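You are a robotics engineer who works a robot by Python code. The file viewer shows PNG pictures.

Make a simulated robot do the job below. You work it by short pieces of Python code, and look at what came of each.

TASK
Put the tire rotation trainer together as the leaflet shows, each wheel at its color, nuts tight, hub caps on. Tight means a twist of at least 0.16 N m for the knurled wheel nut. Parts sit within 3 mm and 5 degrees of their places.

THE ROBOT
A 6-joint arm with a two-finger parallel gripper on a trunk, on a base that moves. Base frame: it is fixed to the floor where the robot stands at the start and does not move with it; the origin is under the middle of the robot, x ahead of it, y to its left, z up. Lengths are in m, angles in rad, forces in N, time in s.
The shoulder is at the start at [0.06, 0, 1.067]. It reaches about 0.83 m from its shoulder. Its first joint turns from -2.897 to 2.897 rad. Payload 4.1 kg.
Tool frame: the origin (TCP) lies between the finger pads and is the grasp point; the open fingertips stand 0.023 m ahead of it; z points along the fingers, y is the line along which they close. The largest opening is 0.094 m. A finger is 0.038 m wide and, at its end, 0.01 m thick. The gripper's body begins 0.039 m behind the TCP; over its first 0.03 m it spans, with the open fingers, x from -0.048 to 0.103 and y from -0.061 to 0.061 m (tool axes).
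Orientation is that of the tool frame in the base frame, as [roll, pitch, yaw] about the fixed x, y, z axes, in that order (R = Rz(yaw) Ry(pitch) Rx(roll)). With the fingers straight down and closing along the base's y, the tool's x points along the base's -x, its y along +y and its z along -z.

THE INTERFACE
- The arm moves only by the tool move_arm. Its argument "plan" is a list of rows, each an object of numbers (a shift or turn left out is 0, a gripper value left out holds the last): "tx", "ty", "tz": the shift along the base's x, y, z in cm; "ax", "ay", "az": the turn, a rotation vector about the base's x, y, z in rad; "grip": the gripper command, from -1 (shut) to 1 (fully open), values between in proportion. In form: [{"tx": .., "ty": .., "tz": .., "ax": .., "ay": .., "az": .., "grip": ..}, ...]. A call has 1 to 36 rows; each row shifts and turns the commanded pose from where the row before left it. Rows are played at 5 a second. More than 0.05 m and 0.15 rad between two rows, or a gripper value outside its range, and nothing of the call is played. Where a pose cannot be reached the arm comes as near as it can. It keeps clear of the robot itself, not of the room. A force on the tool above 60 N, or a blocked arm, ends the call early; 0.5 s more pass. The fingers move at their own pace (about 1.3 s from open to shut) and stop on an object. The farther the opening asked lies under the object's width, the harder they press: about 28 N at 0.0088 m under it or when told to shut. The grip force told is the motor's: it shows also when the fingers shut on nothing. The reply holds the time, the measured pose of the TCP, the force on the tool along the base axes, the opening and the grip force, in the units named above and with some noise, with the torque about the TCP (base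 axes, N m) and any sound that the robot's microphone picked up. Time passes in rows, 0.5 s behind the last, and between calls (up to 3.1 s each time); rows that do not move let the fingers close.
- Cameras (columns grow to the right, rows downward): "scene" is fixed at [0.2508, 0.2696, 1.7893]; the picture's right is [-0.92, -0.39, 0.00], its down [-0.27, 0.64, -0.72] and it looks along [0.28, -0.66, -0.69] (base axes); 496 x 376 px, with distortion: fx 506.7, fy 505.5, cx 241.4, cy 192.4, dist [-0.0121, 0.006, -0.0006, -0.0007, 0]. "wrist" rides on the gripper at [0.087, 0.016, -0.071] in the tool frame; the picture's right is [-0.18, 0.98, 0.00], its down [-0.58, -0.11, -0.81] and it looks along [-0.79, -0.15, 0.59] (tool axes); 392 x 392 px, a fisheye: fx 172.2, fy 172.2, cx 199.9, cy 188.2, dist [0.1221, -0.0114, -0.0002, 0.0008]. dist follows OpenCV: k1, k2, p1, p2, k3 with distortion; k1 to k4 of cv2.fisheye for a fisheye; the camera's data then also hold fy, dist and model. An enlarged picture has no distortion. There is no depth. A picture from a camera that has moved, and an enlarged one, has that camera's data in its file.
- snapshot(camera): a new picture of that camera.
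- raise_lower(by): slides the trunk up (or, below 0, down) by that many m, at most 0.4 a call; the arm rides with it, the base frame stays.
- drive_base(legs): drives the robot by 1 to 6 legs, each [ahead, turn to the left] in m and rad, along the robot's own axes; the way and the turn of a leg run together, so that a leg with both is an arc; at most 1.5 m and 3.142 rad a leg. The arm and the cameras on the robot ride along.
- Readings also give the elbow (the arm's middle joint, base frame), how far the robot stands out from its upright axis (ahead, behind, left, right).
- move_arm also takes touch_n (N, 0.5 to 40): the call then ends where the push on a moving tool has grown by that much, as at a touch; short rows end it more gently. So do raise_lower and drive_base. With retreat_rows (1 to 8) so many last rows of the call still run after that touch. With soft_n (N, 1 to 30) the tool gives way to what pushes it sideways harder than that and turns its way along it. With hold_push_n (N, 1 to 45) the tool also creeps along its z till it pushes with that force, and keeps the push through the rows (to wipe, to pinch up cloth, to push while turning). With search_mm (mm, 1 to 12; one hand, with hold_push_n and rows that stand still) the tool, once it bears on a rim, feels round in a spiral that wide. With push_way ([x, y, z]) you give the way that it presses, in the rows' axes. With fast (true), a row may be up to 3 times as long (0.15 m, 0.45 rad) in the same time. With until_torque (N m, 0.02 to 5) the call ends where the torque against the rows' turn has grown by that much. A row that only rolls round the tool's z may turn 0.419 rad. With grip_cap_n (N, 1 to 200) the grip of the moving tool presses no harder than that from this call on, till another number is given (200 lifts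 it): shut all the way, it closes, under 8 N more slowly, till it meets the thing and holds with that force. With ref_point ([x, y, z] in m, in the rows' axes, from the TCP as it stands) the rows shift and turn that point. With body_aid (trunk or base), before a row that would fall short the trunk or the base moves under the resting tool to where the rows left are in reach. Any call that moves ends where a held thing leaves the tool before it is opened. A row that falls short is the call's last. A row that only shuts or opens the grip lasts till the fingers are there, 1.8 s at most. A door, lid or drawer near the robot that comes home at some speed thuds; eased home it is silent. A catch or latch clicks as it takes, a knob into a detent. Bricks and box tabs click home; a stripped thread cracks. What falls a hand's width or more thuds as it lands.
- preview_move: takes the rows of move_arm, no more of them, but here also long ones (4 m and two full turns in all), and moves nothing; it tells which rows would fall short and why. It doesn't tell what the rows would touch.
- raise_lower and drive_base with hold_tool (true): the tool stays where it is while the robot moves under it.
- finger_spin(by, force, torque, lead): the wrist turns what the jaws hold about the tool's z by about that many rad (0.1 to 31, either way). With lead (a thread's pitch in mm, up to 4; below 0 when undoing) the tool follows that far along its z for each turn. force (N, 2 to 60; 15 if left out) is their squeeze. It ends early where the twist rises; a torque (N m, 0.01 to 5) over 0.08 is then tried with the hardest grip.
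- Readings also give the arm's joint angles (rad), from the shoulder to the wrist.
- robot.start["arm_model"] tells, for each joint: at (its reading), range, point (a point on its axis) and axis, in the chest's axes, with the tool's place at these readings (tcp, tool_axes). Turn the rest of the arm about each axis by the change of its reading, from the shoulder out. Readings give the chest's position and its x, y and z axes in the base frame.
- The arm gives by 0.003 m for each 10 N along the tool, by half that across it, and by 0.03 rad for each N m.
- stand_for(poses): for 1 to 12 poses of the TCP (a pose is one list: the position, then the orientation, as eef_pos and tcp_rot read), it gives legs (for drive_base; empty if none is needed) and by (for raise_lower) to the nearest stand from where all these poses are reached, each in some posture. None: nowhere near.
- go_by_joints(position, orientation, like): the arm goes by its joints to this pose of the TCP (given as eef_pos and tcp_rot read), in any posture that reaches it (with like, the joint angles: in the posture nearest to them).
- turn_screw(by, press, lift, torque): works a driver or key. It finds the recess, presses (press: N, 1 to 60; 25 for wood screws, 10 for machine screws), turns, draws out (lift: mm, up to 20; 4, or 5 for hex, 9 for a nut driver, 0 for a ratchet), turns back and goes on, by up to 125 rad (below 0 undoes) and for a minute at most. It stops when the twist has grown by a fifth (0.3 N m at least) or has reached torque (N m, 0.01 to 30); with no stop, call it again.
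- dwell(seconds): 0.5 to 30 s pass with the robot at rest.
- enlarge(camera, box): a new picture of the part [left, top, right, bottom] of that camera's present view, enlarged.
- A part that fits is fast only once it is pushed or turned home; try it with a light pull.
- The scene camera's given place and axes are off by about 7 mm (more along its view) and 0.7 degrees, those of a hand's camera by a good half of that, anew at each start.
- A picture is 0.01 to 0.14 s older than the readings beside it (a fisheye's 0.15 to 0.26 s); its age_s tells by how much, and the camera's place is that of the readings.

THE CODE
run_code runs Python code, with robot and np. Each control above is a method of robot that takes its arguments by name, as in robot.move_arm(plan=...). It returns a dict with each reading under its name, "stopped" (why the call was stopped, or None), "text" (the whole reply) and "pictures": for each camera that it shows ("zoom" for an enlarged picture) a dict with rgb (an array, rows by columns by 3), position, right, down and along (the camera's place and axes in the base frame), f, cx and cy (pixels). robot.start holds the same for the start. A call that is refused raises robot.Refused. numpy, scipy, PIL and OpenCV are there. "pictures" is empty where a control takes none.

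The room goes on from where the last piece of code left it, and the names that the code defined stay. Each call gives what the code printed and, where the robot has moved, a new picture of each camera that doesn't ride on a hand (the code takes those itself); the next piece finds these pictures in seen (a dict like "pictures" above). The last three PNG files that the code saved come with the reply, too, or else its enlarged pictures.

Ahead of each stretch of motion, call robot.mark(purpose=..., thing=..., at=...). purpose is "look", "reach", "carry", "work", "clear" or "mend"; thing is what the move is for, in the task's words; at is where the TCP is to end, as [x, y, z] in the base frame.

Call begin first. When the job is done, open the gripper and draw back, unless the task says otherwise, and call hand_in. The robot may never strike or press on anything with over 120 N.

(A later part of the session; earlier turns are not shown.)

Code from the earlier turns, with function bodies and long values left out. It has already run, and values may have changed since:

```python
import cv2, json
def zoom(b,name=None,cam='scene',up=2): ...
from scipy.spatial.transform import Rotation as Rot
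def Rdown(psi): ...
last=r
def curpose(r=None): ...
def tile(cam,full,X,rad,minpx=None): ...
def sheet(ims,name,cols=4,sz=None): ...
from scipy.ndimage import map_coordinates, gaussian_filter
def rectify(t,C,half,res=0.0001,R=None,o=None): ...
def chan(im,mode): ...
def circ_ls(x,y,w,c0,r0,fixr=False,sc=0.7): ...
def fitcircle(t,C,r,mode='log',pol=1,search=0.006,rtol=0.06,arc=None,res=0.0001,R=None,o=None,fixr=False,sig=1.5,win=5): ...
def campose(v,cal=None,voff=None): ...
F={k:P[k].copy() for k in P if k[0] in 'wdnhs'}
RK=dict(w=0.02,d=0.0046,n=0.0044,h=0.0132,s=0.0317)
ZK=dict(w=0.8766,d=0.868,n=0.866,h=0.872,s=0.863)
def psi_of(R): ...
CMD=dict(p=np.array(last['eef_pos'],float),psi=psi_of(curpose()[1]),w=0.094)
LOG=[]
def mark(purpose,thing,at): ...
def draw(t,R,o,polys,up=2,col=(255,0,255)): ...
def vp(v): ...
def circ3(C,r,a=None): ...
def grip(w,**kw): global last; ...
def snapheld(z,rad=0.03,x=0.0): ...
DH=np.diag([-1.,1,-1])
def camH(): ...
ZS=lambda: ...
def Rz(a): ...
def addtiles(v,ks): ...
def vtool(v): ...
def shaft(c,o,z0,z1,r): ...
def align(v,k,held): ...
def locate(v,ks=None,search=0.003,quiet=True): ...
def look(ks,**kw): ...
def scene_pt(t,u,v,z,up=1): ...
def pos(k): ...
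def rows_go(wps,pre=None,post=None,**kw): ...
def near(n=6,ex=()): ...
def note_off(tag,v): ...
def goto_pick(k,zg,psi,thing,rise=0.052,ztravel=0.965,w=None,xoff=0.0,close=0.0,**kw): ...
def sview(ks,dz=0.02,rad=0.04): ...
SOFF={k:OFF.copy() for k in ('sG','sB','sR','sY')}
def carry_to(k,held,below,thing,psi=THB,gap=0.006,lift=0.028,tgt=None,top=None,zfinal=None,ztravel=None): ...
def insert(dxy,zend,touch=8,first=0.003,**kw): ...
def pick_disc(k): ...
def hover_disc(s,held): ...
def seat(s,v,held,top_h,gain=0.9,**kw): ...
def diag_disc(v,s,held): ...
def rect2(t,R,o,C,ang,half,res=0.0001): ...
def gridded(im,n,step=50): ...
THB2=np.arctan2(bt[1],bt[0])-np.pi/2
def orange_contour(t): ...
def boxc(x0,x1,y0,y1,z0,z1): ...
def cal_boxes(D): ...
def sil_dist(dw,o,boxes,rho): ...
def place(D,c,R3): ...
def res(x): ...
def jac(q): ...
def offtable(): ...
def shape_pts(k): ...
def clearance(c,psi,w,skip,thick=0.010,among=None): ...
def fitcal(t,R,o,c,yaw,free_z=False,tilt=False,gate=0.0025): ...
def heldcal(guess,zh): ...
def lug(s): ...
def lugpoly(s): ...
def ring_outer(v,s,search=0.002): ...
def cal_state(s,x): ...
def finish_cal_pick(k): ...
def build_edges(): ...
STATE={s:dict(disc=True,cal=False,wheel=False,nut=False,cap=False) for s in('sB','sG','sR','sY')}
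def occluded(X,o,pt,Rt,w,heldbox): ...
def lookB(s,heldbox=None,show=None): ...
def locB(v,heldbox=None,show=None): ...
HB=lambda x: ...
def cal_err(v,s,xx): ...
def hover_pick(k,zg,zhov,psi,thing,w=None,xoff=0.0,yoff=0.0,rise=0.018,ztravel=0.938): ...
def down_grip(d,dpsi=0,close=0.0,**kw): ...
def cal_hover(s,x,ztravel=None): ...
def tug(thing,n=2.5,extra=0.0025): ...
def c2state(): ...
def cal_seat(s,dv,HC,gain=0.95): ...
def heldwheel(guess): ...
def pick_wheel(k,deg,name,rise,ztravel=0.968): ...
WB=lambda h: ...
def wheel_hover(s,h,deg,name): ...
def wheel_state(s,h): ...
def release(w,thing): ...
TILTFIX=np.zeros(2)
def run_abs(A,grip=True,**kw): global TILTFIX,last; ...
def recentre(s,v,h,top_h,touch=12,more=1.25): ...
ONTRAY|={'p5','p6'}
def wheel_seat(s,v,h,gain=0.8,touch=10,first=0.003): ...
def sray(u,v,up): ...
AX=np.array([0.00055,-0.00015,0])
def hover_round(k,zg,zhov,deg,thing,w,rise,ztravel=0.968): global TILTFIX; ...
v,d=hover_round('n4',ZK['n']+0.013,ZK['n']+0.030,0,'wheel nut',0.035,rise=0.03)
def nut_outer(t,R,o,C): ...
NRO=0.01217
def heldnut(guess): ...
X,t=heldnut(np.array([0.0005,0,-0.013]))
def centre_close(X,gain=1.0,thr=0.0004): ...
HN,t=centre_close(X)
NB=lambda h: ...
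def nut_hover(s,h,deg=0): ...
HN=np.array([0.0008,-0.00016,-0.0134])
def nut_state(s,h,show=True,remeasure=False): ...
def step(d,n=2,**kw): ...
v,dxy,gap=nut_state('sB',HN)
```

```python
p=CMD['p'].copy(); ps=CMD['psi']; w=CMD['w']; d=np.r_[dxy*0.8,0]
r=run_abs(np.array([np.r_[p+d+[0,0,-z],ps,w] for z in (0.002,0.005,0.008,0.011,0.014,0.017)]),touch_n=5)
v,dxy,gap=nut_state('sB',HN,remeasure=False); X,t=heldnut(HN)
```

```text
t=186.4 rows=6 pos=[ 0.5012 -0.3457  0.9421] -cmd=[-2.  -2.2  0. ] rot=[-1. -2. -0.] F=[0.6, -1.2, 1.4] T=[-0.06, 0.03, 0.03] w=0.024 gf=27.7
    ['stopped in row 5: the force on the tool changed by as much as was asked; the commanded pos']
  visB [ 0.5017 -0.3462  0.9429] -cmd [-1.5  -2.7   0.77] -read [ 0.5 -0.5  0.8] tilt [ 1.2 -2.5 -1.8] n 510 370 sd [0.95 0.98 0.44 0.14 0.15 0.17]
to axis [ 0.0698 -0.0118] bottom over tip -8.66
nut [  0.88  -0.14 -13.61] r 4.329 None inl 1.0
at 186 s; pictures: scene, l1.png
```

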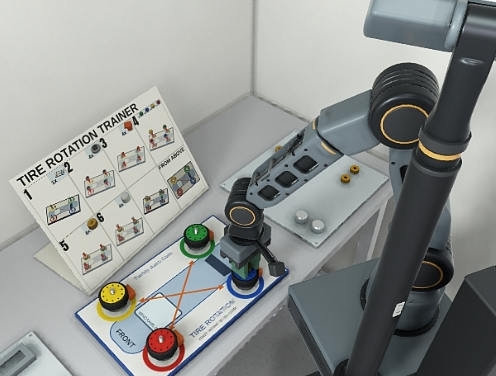

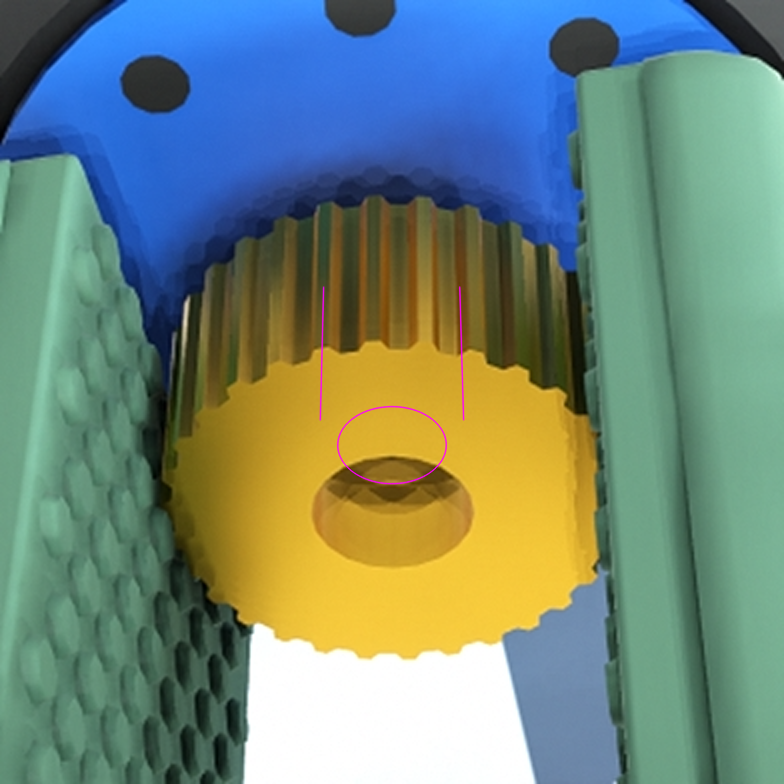

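```python
def sync(r):
    global last
    last=r; pm,Rm=curpose(); LOG.append((dict(CMD),{k:r[k] for k in r if k!='pictures'})); print(r['text'])
    return pm,Rm
mark('work','wheel nut',np.array(last['eef_pos'])-[0,0,0.0046])
r=robot.finger_spin(by=31,lead=1.25,torque=0.24,force=15)
pm,Rm=sync(r); print({k:r[k] for k in r if k not in('pictures','text')})
full=robot.snapshot(camera='wrist')['pictures']['wrist']
t=tile('wrist',full,F['sB']+[0,0,0.052],0.03); sheet([t],'l1.png',sz=600)
S=zoom([215,235,280,300],'l2.png')
```

```text
time_s: 244.8
eef_pos: [0.5012, -0.3462, 0.9389]
tcp_rot: [-3.136, 0.012, 0.673]
ft_force: [-0.2, -0.2, 0.7]
mean force: [-0.16, -0.14, 0.0]
wrist_torque: [0.0, 0.02, 0.02]
grip_width: 0.0378
grasp_force: 0.0
joint angles: [-0.988, 0.197, 0.0, 2.313, -0.002, 0.644, 2.655]
elbow: [0.2795, -0.3882, 1.3668]
trunk travel left (down, up): [-0.497, 0.093]
robot x, y, heading: [0.1422, -0.3609, -0.801]
stands out: [0.294, 0.256, 0.385, 0.268]
chest position: [0.1419, -0.3602, 1.0662]
chest axes: [[0.6935, -0.7204, 0.0], [0.7204, 0.6935, -0.0001], [0.0001, 0.0001, 1.0]]
fingers rolled: 17.802
strokes: 7
{'stopped': None, 'time_s': 244.8, 'eef_pos': [0.5012, -0.3462, 0.9389], 'tcp_rot': [-3.136, 0.012, 0.673], 'ft_force': [-0.2, -0.2, 0.7], 'mean force': [-0.16, -0.14, 0.0], 'wrist_torque': [0.0, 0.02, 0.02], 'grip_width': 0.0378, 'grasp_force': 0.0, 'joint angles': [-0.988, 0.197, 0.0, 2.313, -0.002, 0.644, 2.655], 'elbow': [0.2795, -0.3882, 1.3668], 'trunk travel left (down, up)': [-0.497, 0.093], 'robot x, y, heading': [0.1422, -0.3609, -0.801], 'stands out': [0.294, 0.256, 0.385, 0.268], 'chest position': [0.1419, -0.3602, 1.0662], 'chest axes': [[0.6935, -0.7204, 0.0], [0.7204, 0.6935, -0.0001], [0.0001, 0.0001, 1.0]], 'fingers rolled': 17.802, 'strokes':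 7}
at 245 s; pictures: scene, l1.png, l2.png
```

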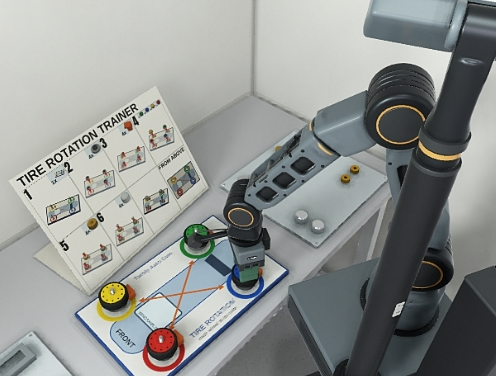

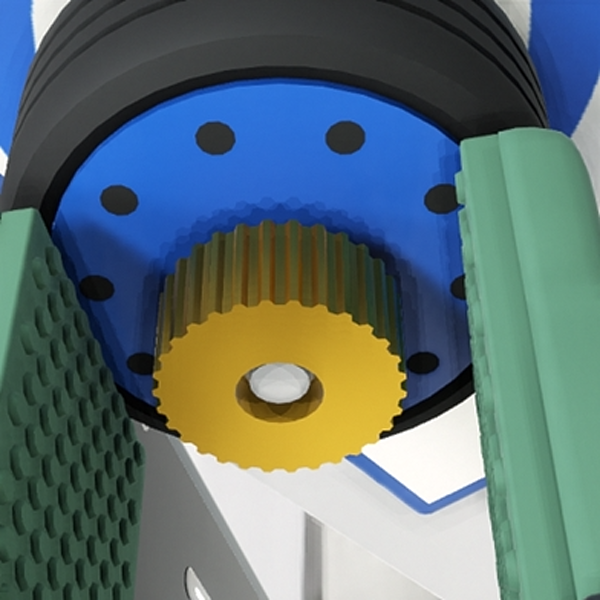

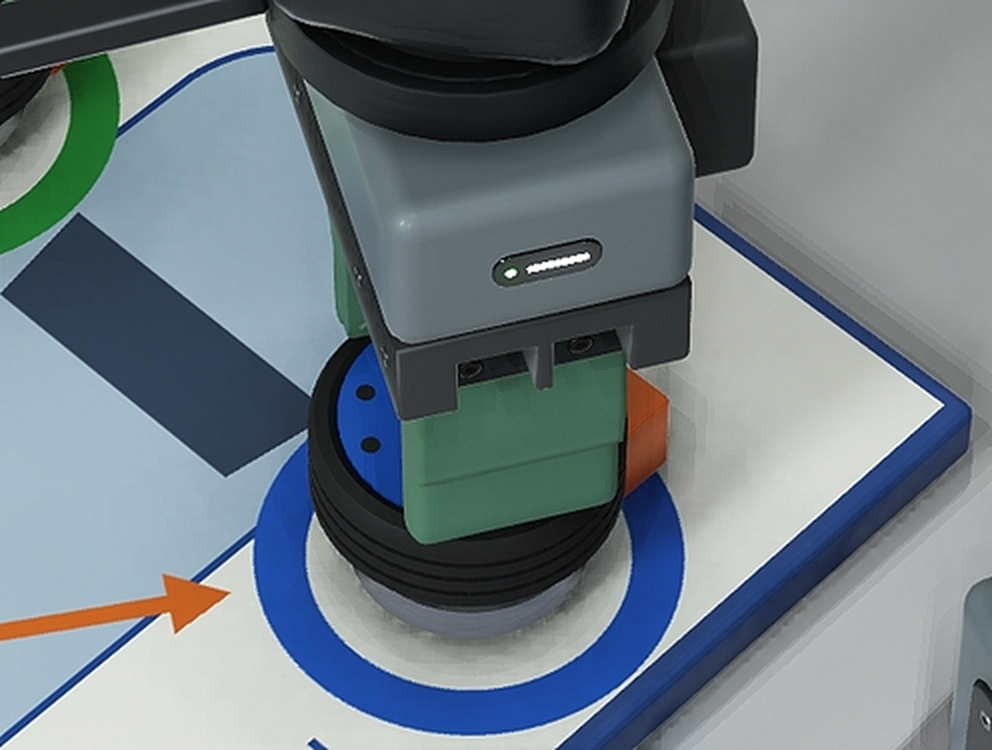

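```python
def resync():
    pm,Rm=curpose(); CMD.update(p=pm.copy(),psi=psi_of(Rm),w=last['grip_width'])
def nut_height(s):
    """height of the nut's top over the wheel's face, from one wrist picture"""
    full=robot.snapshot(camera='wrist')['pictures']['wrist']; vv=dict(cam='wrist',full=full); R,o=campose(vv)
    t=tile('wrist',full,F[s]+[0,0,0.050],0.028); zw=ZS()+0.0437
    im,ok,n=rectify(t,np.r_[F[s][:2],zw],0.034,0.0001,R,o); g=gaussian_filter(chan(im,'max'),1.0); sat=gaussian_filter(chan(im,'sat'),1.0)
    nl,lab,st,cen=cv2.connectedComponentsWithStats((sat<22).astype(np.uint8))
    pts=np.array([cen[i] for i in range(1,nl) if 450<st[i,4]<1200 and abs(st[i,2]-st[i,3])<5 and st[i,4]>0.7*st[i,2]*st[i,3] and 140<np.hypot(*(cen[i]-n))<250])
    a,e=circ_ls(pts[:,0],pts[:,1],1.0,np.array([n,n],float),195.)
    Xw=np.r_[F[s][:2]+[(a[0]-n)*1e-4,-(a[1]-n)*1e-4],zw]; Xw=o+(Xw-o)*RK['w']/(a[2]*1e-4)
    m=fitcircle(t,Xw+[0,0,0.0145],RK['n'],'max',1,search=0.004,rtol=0.05,R=R,o=o); d=R@m['d']; s_=(Xw-o)[:2]@d[:2]/(d[:2]@d[:2]); Xn=o+s_*d
    print('dots',len(pts),'nut top over wheel',round((Xn[2]-Xw[2])*1e3,2),'by radius',round(((o+d*RK['n']/m['ang'])[2]-Xw[2])*1e3,2),'side',((Xn-Xw)[:2]*1e3).round(2)); return t
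resync(); t=nut_height('sB')
r=robot.finger_spin(by=14,lead=1.25,torque=0.24,force=15)
pm,Rm=sync(r); resync(); t=nut_height('sB'); sheet([t],'l1.png',sz=600)
```

```text
dots 5 nut top over wheel 14.9 by radius 14.55 side [-0.06  0.12]
time_s: 287.8
eef_pos: [0.5013, -0.3464, 0.9362]
tcp_rot: [-3.141, -0.012, -2.772]
ft_force: [-0.1, -0.3, 0.0]
mean force: [-0.05, -0.21, -0.25]
wrist_torque: [-0.01, 0.0, -0.02]
grip_width: 0.0387
grasp_force: 0.0
joint angles: [-0.99, 0.201, 0.0, 2.314, -0.005, 0.639, -0.18]
elbow: [0.2802, -0.3855, 1.3667]
trunk travel left (down, up): [-0.497, 0.093]
robot x, y, heading: [0.1422, -0.3609, -0.801]
stands out: [0.293, 0.256, 0.329, 0.268]
chest position: [0.1419, -0.3602, 1.0662]
chest axes: [[0.6936, -0.7204, 0.0], [0.7204, 0.6936, -0.0001], [0.0001, 0.0001, 1.0]]
fingers rolled: 4.346
strokes: 5
stopped: the twist at the wrist rose to the torque asked for
dots 5 nut top over wheel 13.78 by radius 14.41 side [-0.01  0.07]
at 288 s; pictures: scene, l1.png
```

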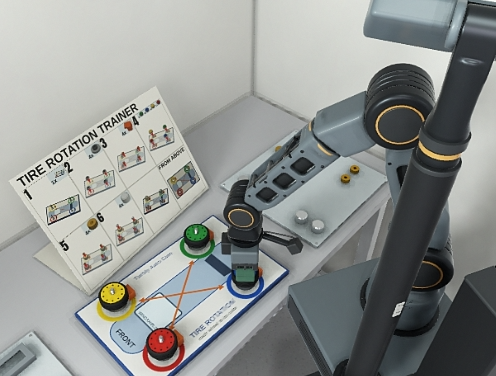

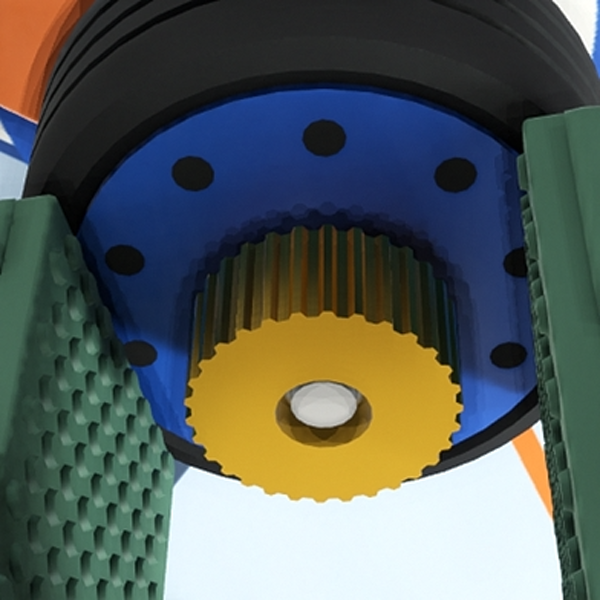

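```python
STATE['sB']['nut']=True
def after_spin(s):
    global TILTFIX
    v=lookB(s,None); pt,Rt=vtool(v); ps=psi_of(Rt)
    tl=Rot.from_matrix(Rt@Rdown(ps).T).as_rotvec()[:2]; CMD.update(p=pt.copy(),psi=ps,w=last['grip_width']); return tl
tl=after_spin('sB'); print(tl)
```

```text
  visB [ 0.5015 -0.3466  0.9369] -cmd [ 0.22 -0.2   0.71] -read [ 0.2 -0.2  0.7] tilt [-6.3 12.1 -2.9] n 207 167 sd [1.02 1.14 0.81 0.15 0.18 0.21]
[-0.0063  0.0122]
at 288 s; pictures: 759_zoom.png, 760_zoom.png, 761_zoom.png
```

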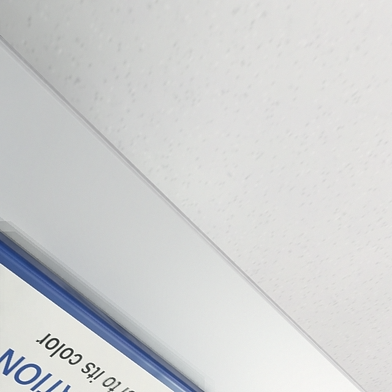

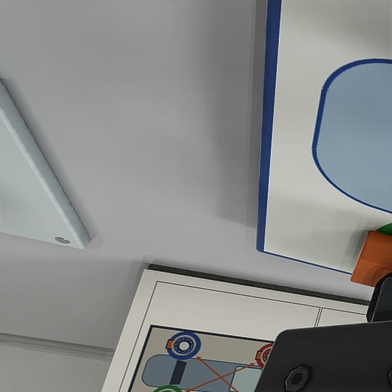

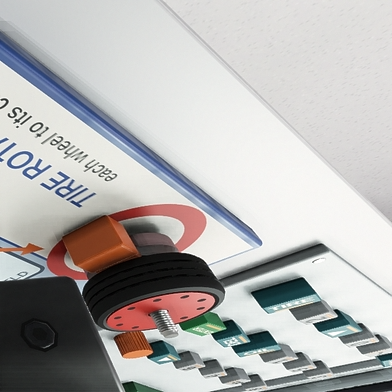

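```python
OFF=np.zeros(3)
TILTFIX=-0.4*tl
v,d=hover_round('n3',ZK['n']+0.013,ZK['n']+0.030,0,'wheel nut',0.035,rise=0.018,ztravel=0.968)
sheet([v['tiles']['n3'],v['full']['rgb']],'l1.png',cols=2,sz=500)
```

```text
t=291.2 rows=15 pos=[ 0.3879 -0.7656  0.9041] -cmd=[-1.   0.6  2.8] rot=[1. 7. 5.] F=[0.5, 0.1, -0.1] T=[-0.03, 0.02, -0.03] w=0.0347 gf=0.1
  vis [ 0.3897 -0.7655  0.9027] -cmd [0.79 0.79 1.4 ] -read [ 1.81  0.14 -1.44] tilt [1.7 8.7 4.2] ['n3'] cost 2.5
to go [ -0.7921  -0.7884 -18.4016]
at 291 s; pictures: scene, l1.png
```

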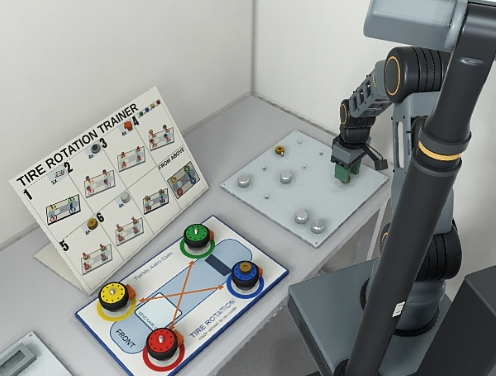

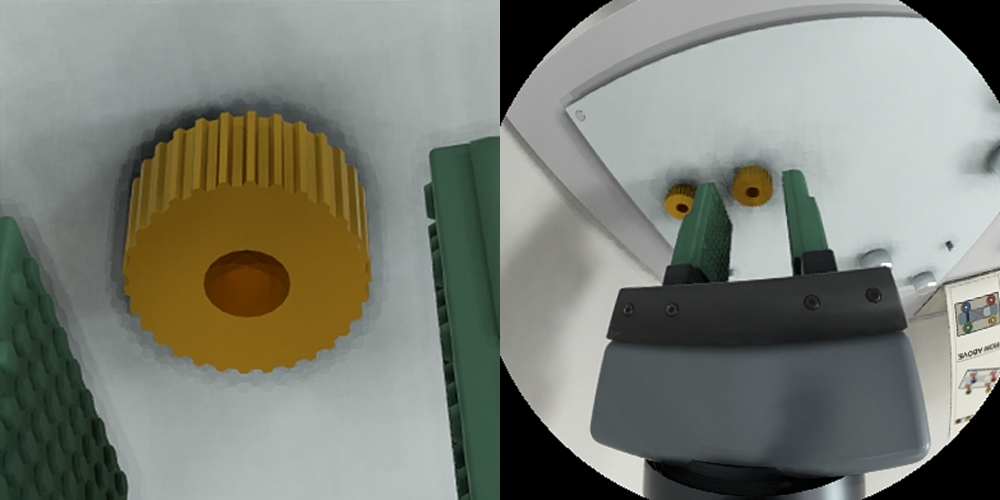

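```python
def level(v,g=0.8):
    global TILTFIX
    pt,Rt=vtool(v); tl=Rot.from_matrix(Rt@Rdown(psi_of(Rt)).T).as_rotvec()[:2]
    if np.linalg.norm(tl)>0.004: TILTFIX=-g*tl
def take_nut(k,v,d):
    level(v); down_grip(d*[0.8,0.8,1],close=None)
    X,t=heldnut(np.array([0.0005,0,-0.013]))
    h,t=centre_close(X,gain=0.75,thr=0.0006); ONTRAY.discard(k)
    # depth from the open-finger picture, where the knurl is seen in full
    R,o=camH(); z=0.6*X[2]+0.4*h[2]; h=o+(h-o)*(z-o[2])/(h[2]-o[2]); print('held',h*1e3)
    return h
HN=take_nut('n3',v,d)
SOFF['sG']=np.array([0.0002,0.0,0.0])
def nut_hover(s,h,deg=0):
    below=-h[2]+0.0139
    carry_to(s,h,below,'wheel nut',psi=THB2+np.radians(deg),zfinal=ZS()+0.048+below,gap=0.006)
    return nut_state(s,h,remeasure=False)
v,dxy,gap=nut_hover('sG',HN); X,t=heldnut(HN)
```

```text
t=292.3 rows=4 pos=[ 0.3881 -0.7645  0.8854] -cmd=[-0.2  2.4  2.5] rot=[ 3. -2.  6.] F=[0.4, -0.2, 0.6] T=[-0.01, -0.02, -0.03] w=0.0347 gf=0.1
nut [  0.36  -0.42 -14.54] r 4.271 11.935 inl 1.0
t=293.1 grip pos=[0.3878, -0.764, 0.8854] F=[-0.3, -0.3, -0.9] T=[0.05, 0.04, 0.02] w=0.0234 gf=27.6 stop=None []
nut [  0.77  -0.14 -13.89] r 4.397 12.246 inl 1.0
held [  1.18    -0.2191 -14.2819]
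t=296.8 rows=16 pos=[ 0.6466 -0.4014  0.9579] -cmd=[-0.3  0.2 -0. ] rot=[ 4. -3.  6.] F=[0.9, -0.5, -1.1] T=[0.0, 0.0, -0.02] w=0.0233 gf=27.5
  visB [ 0.6469 -0.4014  0.9579] -cmd [ 0.03  0.22 -0.05] -read [ 0.3 -0.  -0. ] tilt [4.1 0.3 4.3] n 379 261 sd [0.95 1.12 0.3  0.18 0.17 0.15]
to axis [ 0.1746 -0.3128] bottom over tip 5.45
nut [  0.84  -0.17 -13.89] r 4.377 12.212 inl 1.0
at 297 s; pictures: scene, l1.png
```

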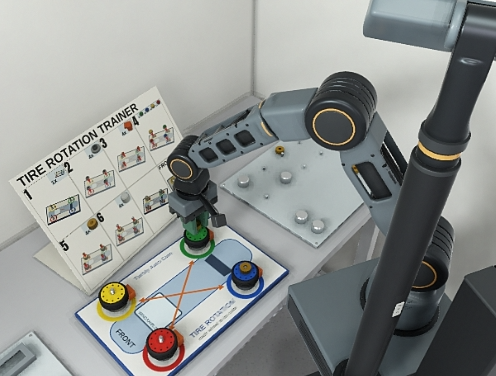

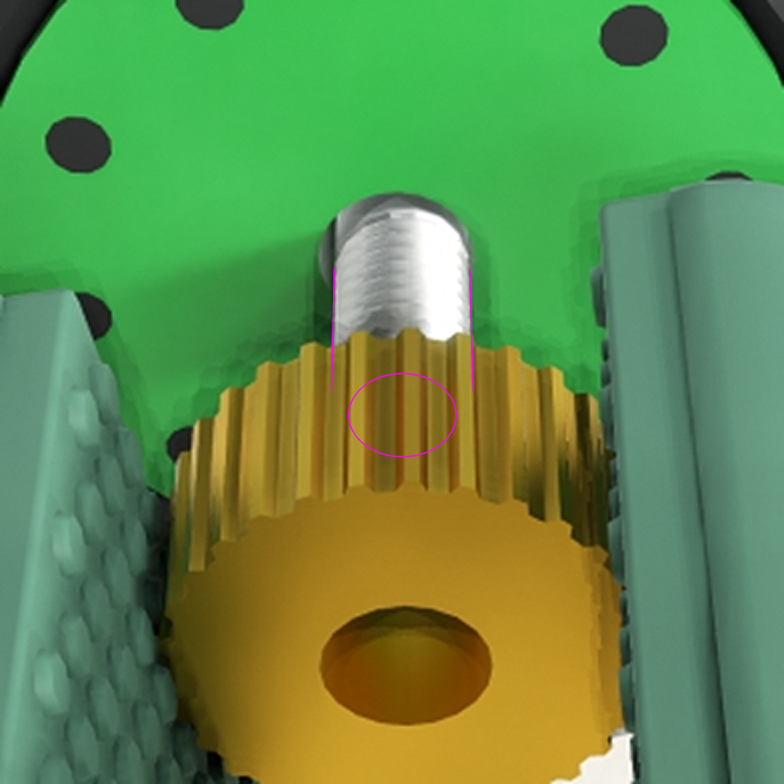

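```python
HN=np.array([0.00095,-0.00018,-0.01405])
def nut_set(s,v,h,gain=0.85):
    pt,Rt=vtool(v); dxy=align(v,s,h-[0,0,0.008])[0]; gap=pt[2]+h[2]-0.0139-ZS()-0.057
    p=CMD['p'].copy(); ps=CMD['psi']; w=CMD['w']; d=np.r_[dxy*gain,0]; tot=gap+0.0087+0.005
    r=run_abs(np.array([np.r_[p+d+[0,0,-z],ps,w] for z in np.r_[0.0015,np.linspace(0.005,tot,4)]]),touch_n=5)
    return nut_state(s,h)
v,dxy,gap=nut_set('sG',v,HN)
```

```text
t=298.5 rows=5 pos=[ 0.6467 -0.4002  0.942 ] -cmd=[-0.5  1.8  0. ] rot=[ 3. -4.  6.] F=[-0.5, -1.2, 1.0] T=[-0.02, -0.05, -0.04] w=0.0233 gf=27.4
    ['stopped in row 5: the force on the tool changed by as much as was asked; the commanded pos']
  visB [ 0.6476 -0.4019  0.9429] -cmd [0.36 0.12 0.92] -read [ 0.9 -1.7  0.9] tilt [ 2.5 -0.7  3.5] n 375 238 sd [0.95 1.12 0.32 0.16 0.15 0.15]
to axis [-0.2926  0.0705] bottom over tip -9.26
at 298 s; pictures: scene, l1.png
```

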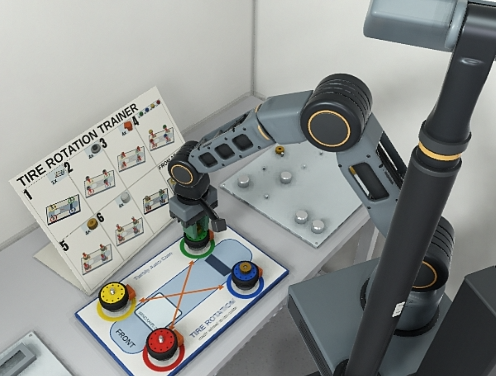

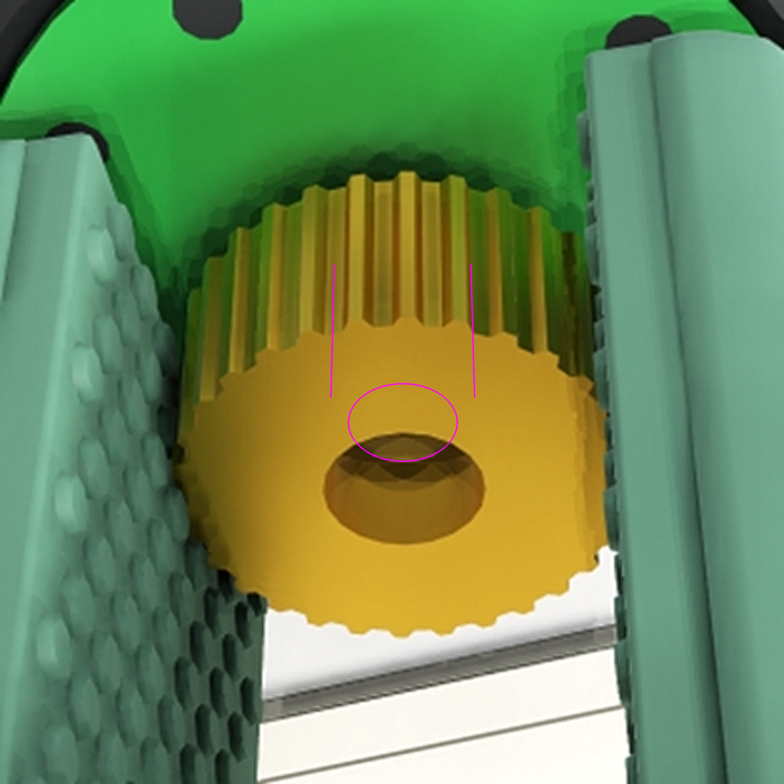

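```python
def brief(r):
    return [l for l in r['text'].split('\n') if l.split(':')[0] not in ('joint angles','elbow','trunk travel left (down, up)','robot x, y, heading','stands out','chest position','chest axes','ft_force','grasp_force')]
def tighten(s):
    global last
    mark('work','wheel nut',np.array(last['eef_pos'])-[0,0,0.0045])
    for by in (31,14):
        r=robot.finger_spin(by=by,lead=1.25,torque=0.24,force=15); last=r; LOG.append((dict(CMD),{k:r[k] for k in r if k!='pictures'})); print(brief(r)); resync()
        try: t=nut_height(s); sheet([t],'l1.png',sz=600)
        except Exception as e: print('height?',e)
        if r['stopped'] or 'heard' in r['text']: break
    return r
r=tighten('sG')
```

```text
['time_s: 356.9', 'eef_pos: [0.6462, -0.4016, 0.9397]', 'tcp_rot: [3.132, 0.011, 0.506]', 'mean force: [0.57, 0.23, -0.15]', 'wrist_torque: [0.04, 0.03, 0.0]', 'grip_width: 0.0379', 'fingers rolled: 17.977', 'strokes: 7']
dots 5 nut top over wheel 13.89 by radius 14.73 side [ 0.06 -0.19]
['time_s: 391.9', 'eef_pos: [0.6471, -0.4012, 0.9382]', 'tcp_rot: [-3.128, 0.012, 2.172]', 'mean force: [-0.16, -0.15, -0.14]', 'wrist_torque: [-0.03, -0.02, 0.0]', 'grip_width: 0.0374', 'fingers rolled: 4.555', 'strokes: 4', 'stopped: the twist at the wrist rose to the torque asked for']
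dots 5 nut top over wheel 14.52 by radius 14.62 side [0.54 0.23]
at 392 s; pictures: scene, l1.png
```

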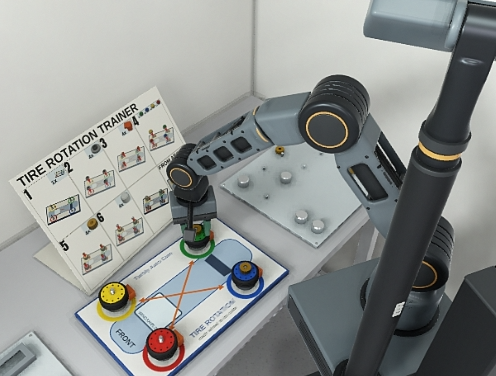

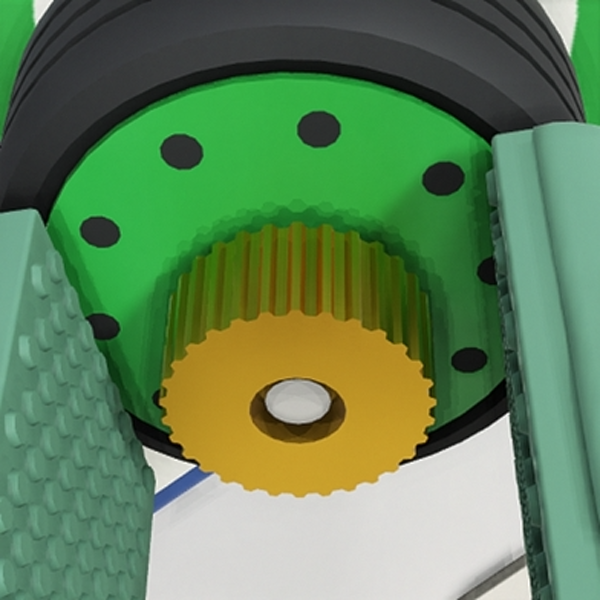

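```python
STATE['sG']['nut']=True
tl=after_spin('sG'); print(tl); TILTFIX=-0.8*tl
v,d=hover_round('n2',ZK['n']+0.013,ZK['n']+0.030,0,'wheel nut',0.0375,rise=0.018,ztravel=0.968)
sheet([v['tiles']['n2'],v['full']['rgb']],'l2.png',cols=2,sz=500)
assert np.abs(d[:2]).max()<0.006
HN=take_nut('n2',v,d)
pt,Rt=vtool(v)
SOFF['sR']=(pt-v['read']['eef_pos'])*0+np.r_[-d[:2]*0.5,0]
v,dxy,gap=nut_hover('sR',HN); X,t=heldnut(HN)
```

```text
visB [ 0.6482 -0.4013  0.9385] -cmd [ 1.09 -0.08  0.32] -read [ 1.1 -0.1  0.3] tilt [-18.5   6.   -2. ] n 351 283 sd [1.18 1.07 0.53 0.18 0.16 0.13]
[-0.0185  0.006 ]
t=395.7 rows=17 pos=[ 0.3731 -0.8134  0.9014] -cmd=[-2.4 -0.3  0.1] rot=[-4. -3. -0.] F=[-0.9, -0.1, -0.1] T=[-0.02, -0.01, -0.02] w=0.0374 gf=0.1
  vis [ 0.3755 -0.8129  0.9023] -cmd [-0.02  0.21  1.02] -read [2.38 0.46 0.88] tilt [-4.1 -2.2 -0.5] ['n2'] cost 0.6
to go [  0.0156  -0.2088 -18.0207]
t=396.9 rows=4 pos=[ 0.3742 -0.8132  0.8833] -cmd=[-1.3  0.1  0.1] rot=[-4. -3. -0.] F=[-0.7, -0.5, 0.0] T=[0.03, -0.01, -0.01] w=0.0374 gf=0.1
nut [ -0.1    0.03 -13.17] r 4.342 12.135 inl 1.0
t=397.7 grip pos=[0.3742, -0.813, 0.8832] F=[0.1, 0.1, -0.6] T=[-0.02, 0.01, 0.0] w=0.0238 gf=28.2 stop=None []
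nut [  0.16  -0.18 -13.21] r 4.356 12.147 inl 1.0
held [  0.1333  -0.1703 -13.1828]
t=402.5 rows=22 pos=[ 0.5825 -0.1334  0.9573] -cmd=[-1.9 -1.8  0.5] rot=[-1.  1. -3.] F=[0.6, 0.1, -0.8] T=[-0.02, 0.0, 0.0] w=0.0238 gf=28.1
  visB [ 0.5835 -0.1327  0.9579] -cmd [-0.9  -1.14  1.07] -read [1.  0.7 0.6] tilt [-2.3  0.1 -2.4] n 605 487 sd [0.58 0.43 0.21 0.07 0.1  0.14]
to axis [0.8993 1.2943] bottom over tip 6.57
nut [  0.46  -0.22 -13.38] r 4.36 12.112 inl 1.0
at 403 s; pictures: scene, l2.png, l1.png
```

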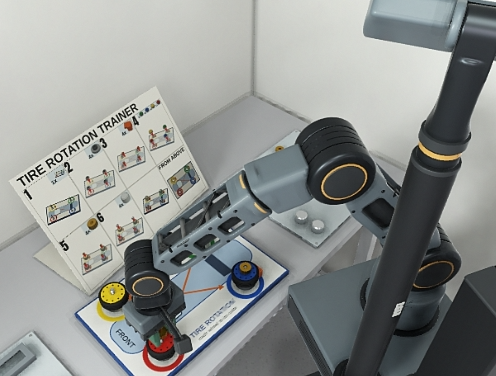

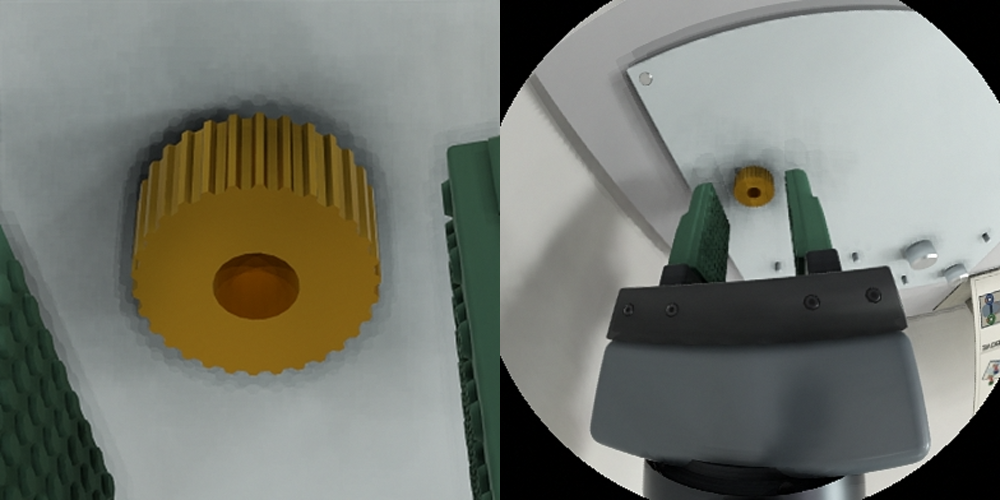

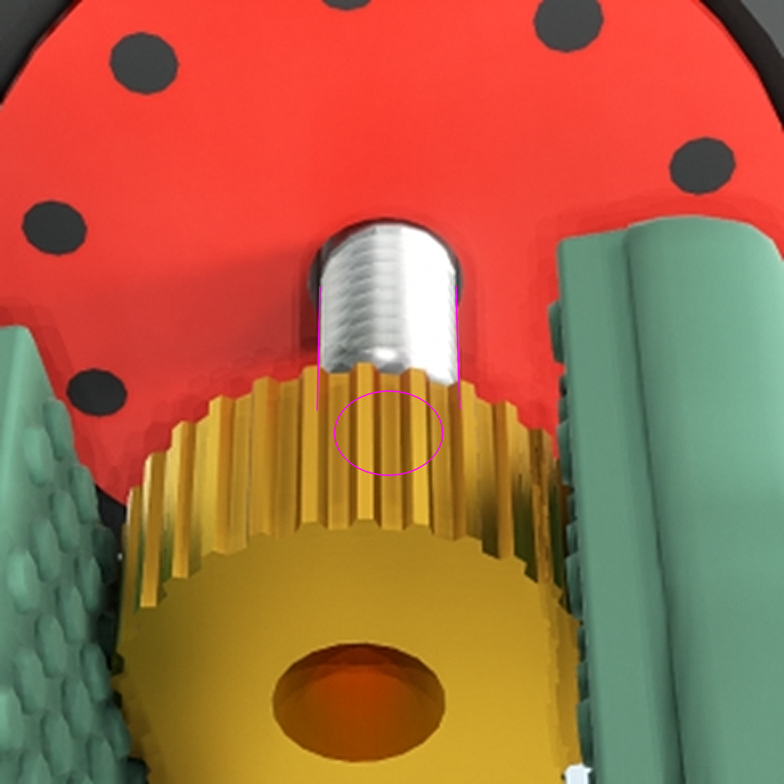

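```python
HN=np.array([0.0002,-0.00018,-0.0132])
v,dxy,gap=nut_set('sR',v,HN,gain=0.75)
if -0.0098<gap<-0.008 and np.linalg.norm(dxy)<0.0007 and np.hypot(*last['ft_force'][:2])<3:
    r=tighten('sR')
```

```text
t=404.2 rows=5 pos=[ 0.5832 -0.1316  0.9427] -cmd=[-1.8 -1.   0. ] rot=[-1.  1. -3.] F=[-0.1, 0.3, 0.2] T=[-0.03, -0.06, 0.0] w=0.0238 gf=27.8
    ['stopped in row 5: the force on the tool changed by as much as was asked; the commanded pos']
  visB [ 0.5846 -0.1315  0.9421] -cmd [-0.39 -0.95 -0.64] -read [ 1.4  0.1 -0.6] tilt [ 0.1  0.2 -3. ] n 541 467 sd [0.54 0.7  0.21 0.11 0.08 0.13]
to axis [-0.3038  0.088 ] bottom over tip -9.27
['time_s: 473.1', 'eef_pos: [0.5838, -0.131, 0.9378]', 'tcp_rot: [-3.133, 0.004, 1.189]', 'mean force: [-0.06, -0.25, -0.77]', 'wrist_torque: [-0.02, 0.01, 0.02]', 'grip_width: 0.038', 'fingers rolled: 20.42', 'strokes: 8']
dots 5 nut top over wheel 14.23 by radius 14.7 side [-0.11  0.07]
['time_s: 506.9', 'eef_pos: [0.5838, -0.1299, 0.9369]', 'tcp_rot: [3.139, -0.007, -2.703]', 'mean force: [0.02, -0.08, -0.08]', 'wrist_torque: [0.01, -0.01, 0.02]', 'grip_width: 0.038', 'fingers rolled: 3.822', 'strokes: 4', 'stopped: the twist at the wrist rose to the torque asked for']
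dots 5 nut top over wheel 14.33 by radius 14.57 side [-0.05  0.21]
at 507 s; pictures: scene, l1.png
```

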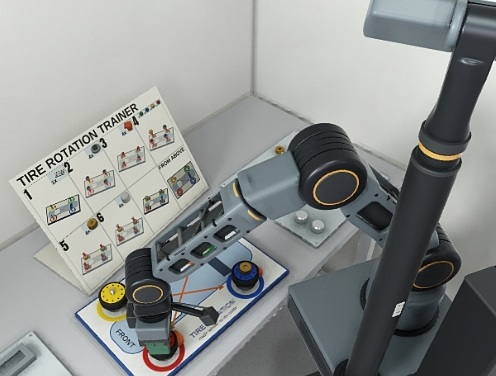

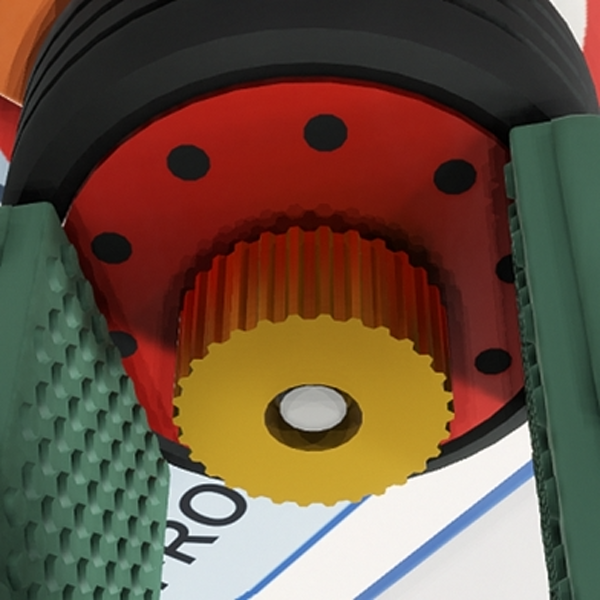

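```python
STATE['sR']['nut']=True
tl=after_spin('sR'); print(tl); TILTFIX=-0.8*tl
print(clearance(F['n1'],THB2+np.radians(-8),0.038,'n1',thick=0.011))
v,d=hover_round('n1',ZK['n']+0.013,ZK['n']+0.030,-8,'wheel nut',CMD['w'],rise=0.018,ztravel=0.968)
sheet([v['tiles']['n1'],v['full']['rgb']],'l2.png',cols=2,sz=500)
assert np.abs(d[:2]).max()<0.006
HN=take_nut('n1',v,d)
SOFF['sY']=np.r_[-d[:2]*0.5,0]+[-0.0007,0,-0.001]
v,dxy,gap=nut_hover('sY',HN); X,t=heldnut(HN)
```

```text
visB [ 0.5847 -0.1313  0.9364] -cmd [ 0.87 -1.38 -0.52] -read [ 0.9 -1.4 -0.5] tilt [-1.7 10.3  2.4] n 535 374 sd [0.95 0.81 0.66 0.1  0.2  0.17]
[-0.0017  0.0103]
[(11.1, 'p1'), (41.2, 'p6'), (50.6, 'p5')]
t=511.5 rows=21 pos=[ 0.592  -0.8133  0.9004] -cmd=[-0.4 -3.2 -0.9] rot=[ 3. -3.  7.] F=[0.0, 0.0, 0.4] T=[0.01, 0.0, -0.02] w=0.038 gf=0.1
  vis [ 0.5926 -0.8137  0.9032] -cmd [ 0.17 -3.61  1.93] -read [ 0.57 -0.41  2.79] tilt [ 4.2 -1.6  5.8] ['n1'] cost 1.5
to go [ -0.171    3.6061 -18.9311]
t=512.8 rows=4 pos=[ 0.5919 -0.8071  0.8815] -cmd=[-0.4  0.1 -0.8] rot=[ 1. -3.  8.] F=[0.1, 0.1, -0.6] T=[0.03, -0.04, -0.03] w=0.038 gf=0.0
nut [  2.12  -2.74 -10.49] r 4.487 12.545 inl 1.0
t=513.7 rows=2 pos=[ 0.5915 -0.8091  0.8812] -cmd=[-1.3 -0.5 -1.1] rot=[-3. -5.  8.] F=[0.2, -1.0, 0.4] T=[-0.01, 0.0, 0.02] w=0.023 gf=27.9
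nut [  1.24  -0.21 -10.92] r 4.341 12.082 inl 1.0
held [  0.9612  -0.158  -10.6588]
t=518.2 rows=20 pos=[ 0.7319 -0.1841  0.9553] -cmd=[2. 1. 0.] rot=[-2.  1.  2.] F=[0.9, -0.1, 0.2] T=[0.0, -0.01, -0.01] w=0.023 gf=28.1
  visB [ 0.7328 -0.1848  0.9559] -cmd [2.87 0.25 0.64] -read [ 0.9 -0.7  0.6] tilt [-2.9  1.9 -0.7] n 687 502 sd [0.51 0.8  0.19 0.14 0.08 0.12]
to axis [-3.4444 -1.9966] bottom over tip 7.14
nut [  1.39  -0.26 -11.03] r 4.348 12.088 inl 1.0
at 518 s; pictures: scene, l2.png, l1.png
```

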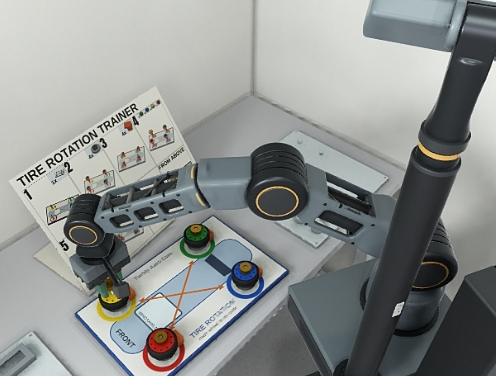

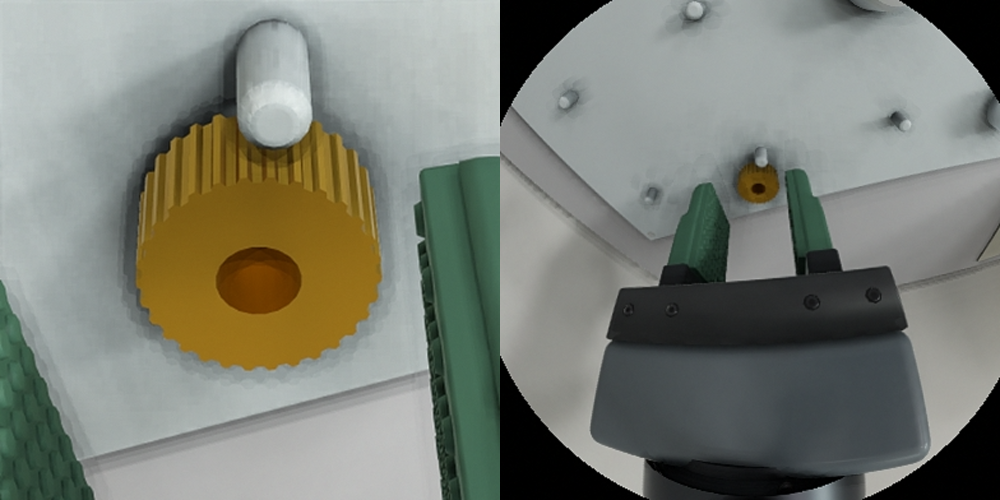

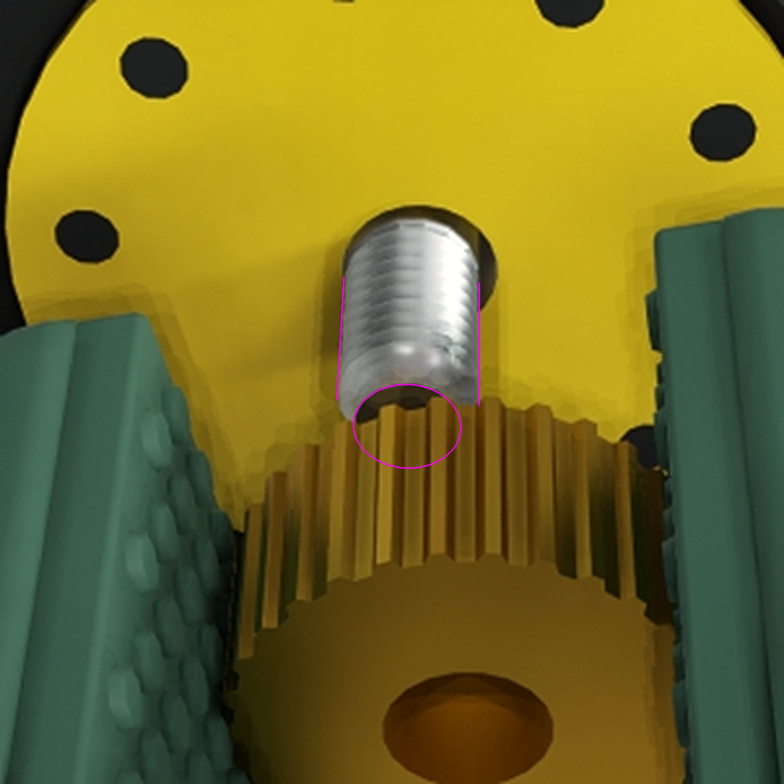

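```python
HN=np.array([0.0011,-0.0002,-0.0108])
dxy=align(v,'sY',HN-[0,0,0.012])[0]
step([*(dxy*0.7),-0.004])
v,dxy,gap=nut_state('sY',HN)
if np.linalg.norm(dxy)<0.0016 and gap>0.0005:
    v,dxy,gap=nut_set('sY',v,HN,gain=0.8)
```

```text
t=518.9 rows=2 pos=[ 0.7287 -0.1873  0.9513] -cmd=[ 1.2 -0.9  0. ] rot=[-2.  1.  2.] F=[-0.1, -0.2, -0.3] T=[0.01, 0.01, 0.0] w=0.023 gf=28.3
  visB [ 0.7294 -0.1873  0.9524] -cmd [ 1.98 -0.86  1.07] -read [0.7 0.  1.1] tilt [-1.4  1.1 -0.3] n 696 517 sd [0.5  0.79 0.19 0.13 0.08 0.12]
to axis [-0.2016  0.503 ] bottom over tip 3.43
t=520.2 rows=5 pos=[ 0.7282 -0.1864  0.9495] -cmd=[ 0.9 -0.4  0. ] rot=[-1. -2.  1.] F=[1.7, -0.4, 0.5] T=[0.01, -0.02, -0.02] w=0.023 gf=27.9
    ['stopped in row 4: the force on the tool changed by as much as was asked; the commanded pos']
  visB [ 0.7287 -0.1862  0.9484] -cmd [ 1.37 -0.15 -1.15] -read [ 0.5  0.2 -1.1] tilt [-0.8 -3.3 -0.8] n 697 524 sd [0.48 0.79 0.2  0.13 0.08 0.12]
to axis [ 0.4847 -0.625 ] bottom over tip -0.58
at 520 s; pictures: scene, l1.png
```

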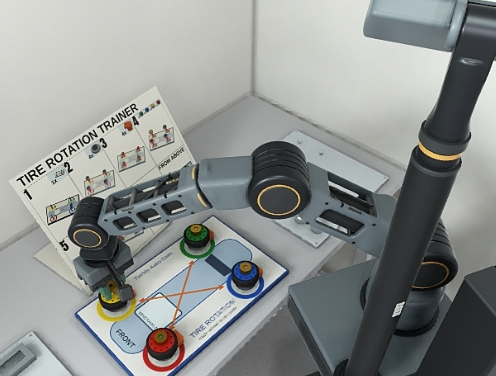

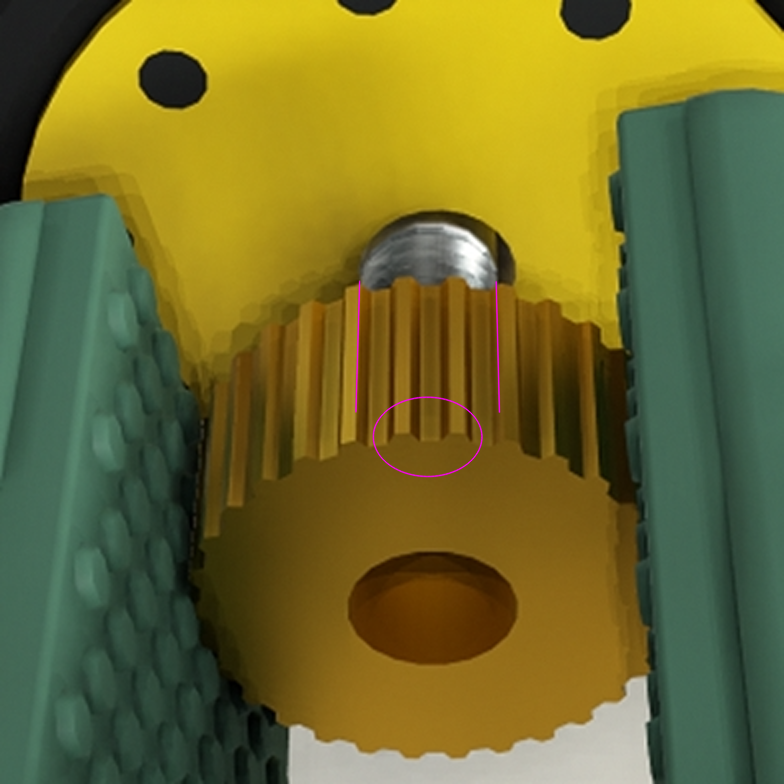

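```python
p=CMD['p'].copy(); ps=CMD['psi']; w=CMD['w']; d=np.array([0.0006,-0.0006,0])
r=run_abs(np.array([np.r_[p+d+[0,0,-z],ps,w] for z in (-0.0003,0.001,0.004,0.008,0.0125)]),touch_n=5)
v,dxy,gap=nut_state('sY',HN)
```

```text
t=522.0 rows=5 pos=[ 0.7286 -0.1877  0.9397] -cmd=[ 0.7 -1.1  0. ] rot=[-3. -6.  1.] F=[3.5, -1.1, 0.4] T=[-0.04, -0.08, 0.01] w=0.023 gf=28.4
    ['stopped in row 5: the force on the tool changed by as much as was asked; the commanded pos']
  visB [ 0.7295 -0.1869  0.9394] -cmd [ 1.6  -0.33 -0.35] -read [ 0.9  0.8 -0.3] tilt [-1.8 -5.7 -1.6] n 721 494 sd [0.48 0.77 0.2  0.12 0.07 0.11]
to axis [-0.389   0.1751] bottom over tip -9.58
at 522 s; pictures: scene, l1.png
```

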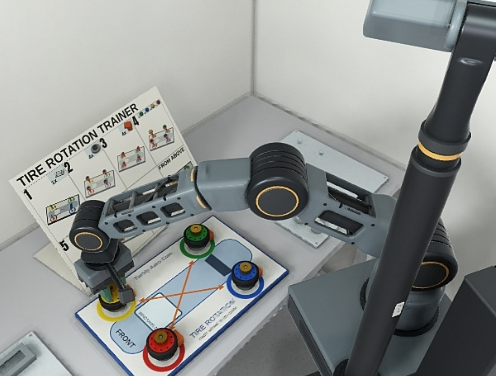

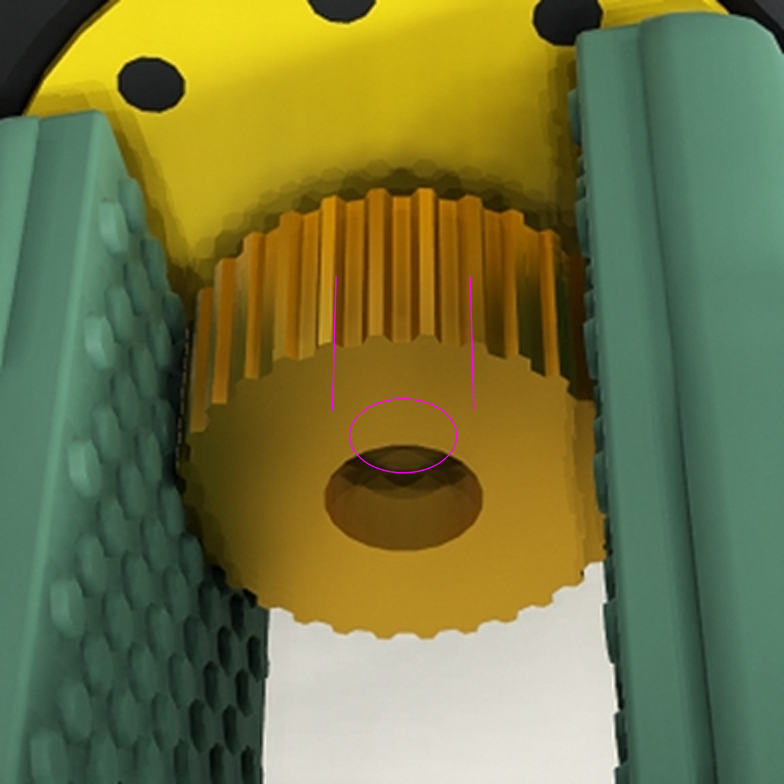

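```python
mark('work','wheel nut',np.array(last['eef_pos'])-[0,0,0.004])
step([0.0006,-0.0002,0],n=1)
r=robot.finger_spin(by=17,lead=1.25,torque=0.24,force=15); last=r; print(brief(r)); resync()
t=nut_height('sY'); sheet([t],'l1.png',sz=600)
v=lookB('sY',None); pt,Rt=vtool(v); print('fingertips over wheel',(pt[2]-0.023-ZS()-0.0437)*1e3,'axis off',(F['sY']-(pt+Rt@DH@(AX-[0,0,.015])))[:2]*1e3)
```

```text
t=522.3 rows=1 pos=[ 0.7286 -0.1876  0.9398] -cmd=[ 0.1 -0.8  0.1] rot=[-3. -3. -0.] F=[3.3, -0.7, -1.9] T=[-0.03, -0.09, 0.02] w=0.023 gf=28.0
['time_s: 580.2', 'eef_pos: [0.7294, -0.1866, 0.9363]', 'tcp_rot: [3.139, 0.012, 1.486]', 'mean force: [-0.12, -0.33, -0.79]', 'wrist_torque: [-0.02, -0.01, -0.01]', 'grip_width: 0.0377', 'fingers rolled: 17.0', 'strokes: 7']
dots 4 nut top over wheel 14.86 by radius 14.02 side [ 0.2  -0.05]
  visB [ 0.7304 -0.1868  0.9367] -cmd [ 1.03 -0.2   0.37] -read [ 1.  -0.2  0.4] tilt [-8.4 -0.8 -1.5] n 657 553 sd [0.75 0.75 0.29 0.11 0.12 0.12]
fingertips over wheel 2.7382043180636666 axis off [-0.0645  0.0736]
at 580 s; pictures: scene, l1.png
```

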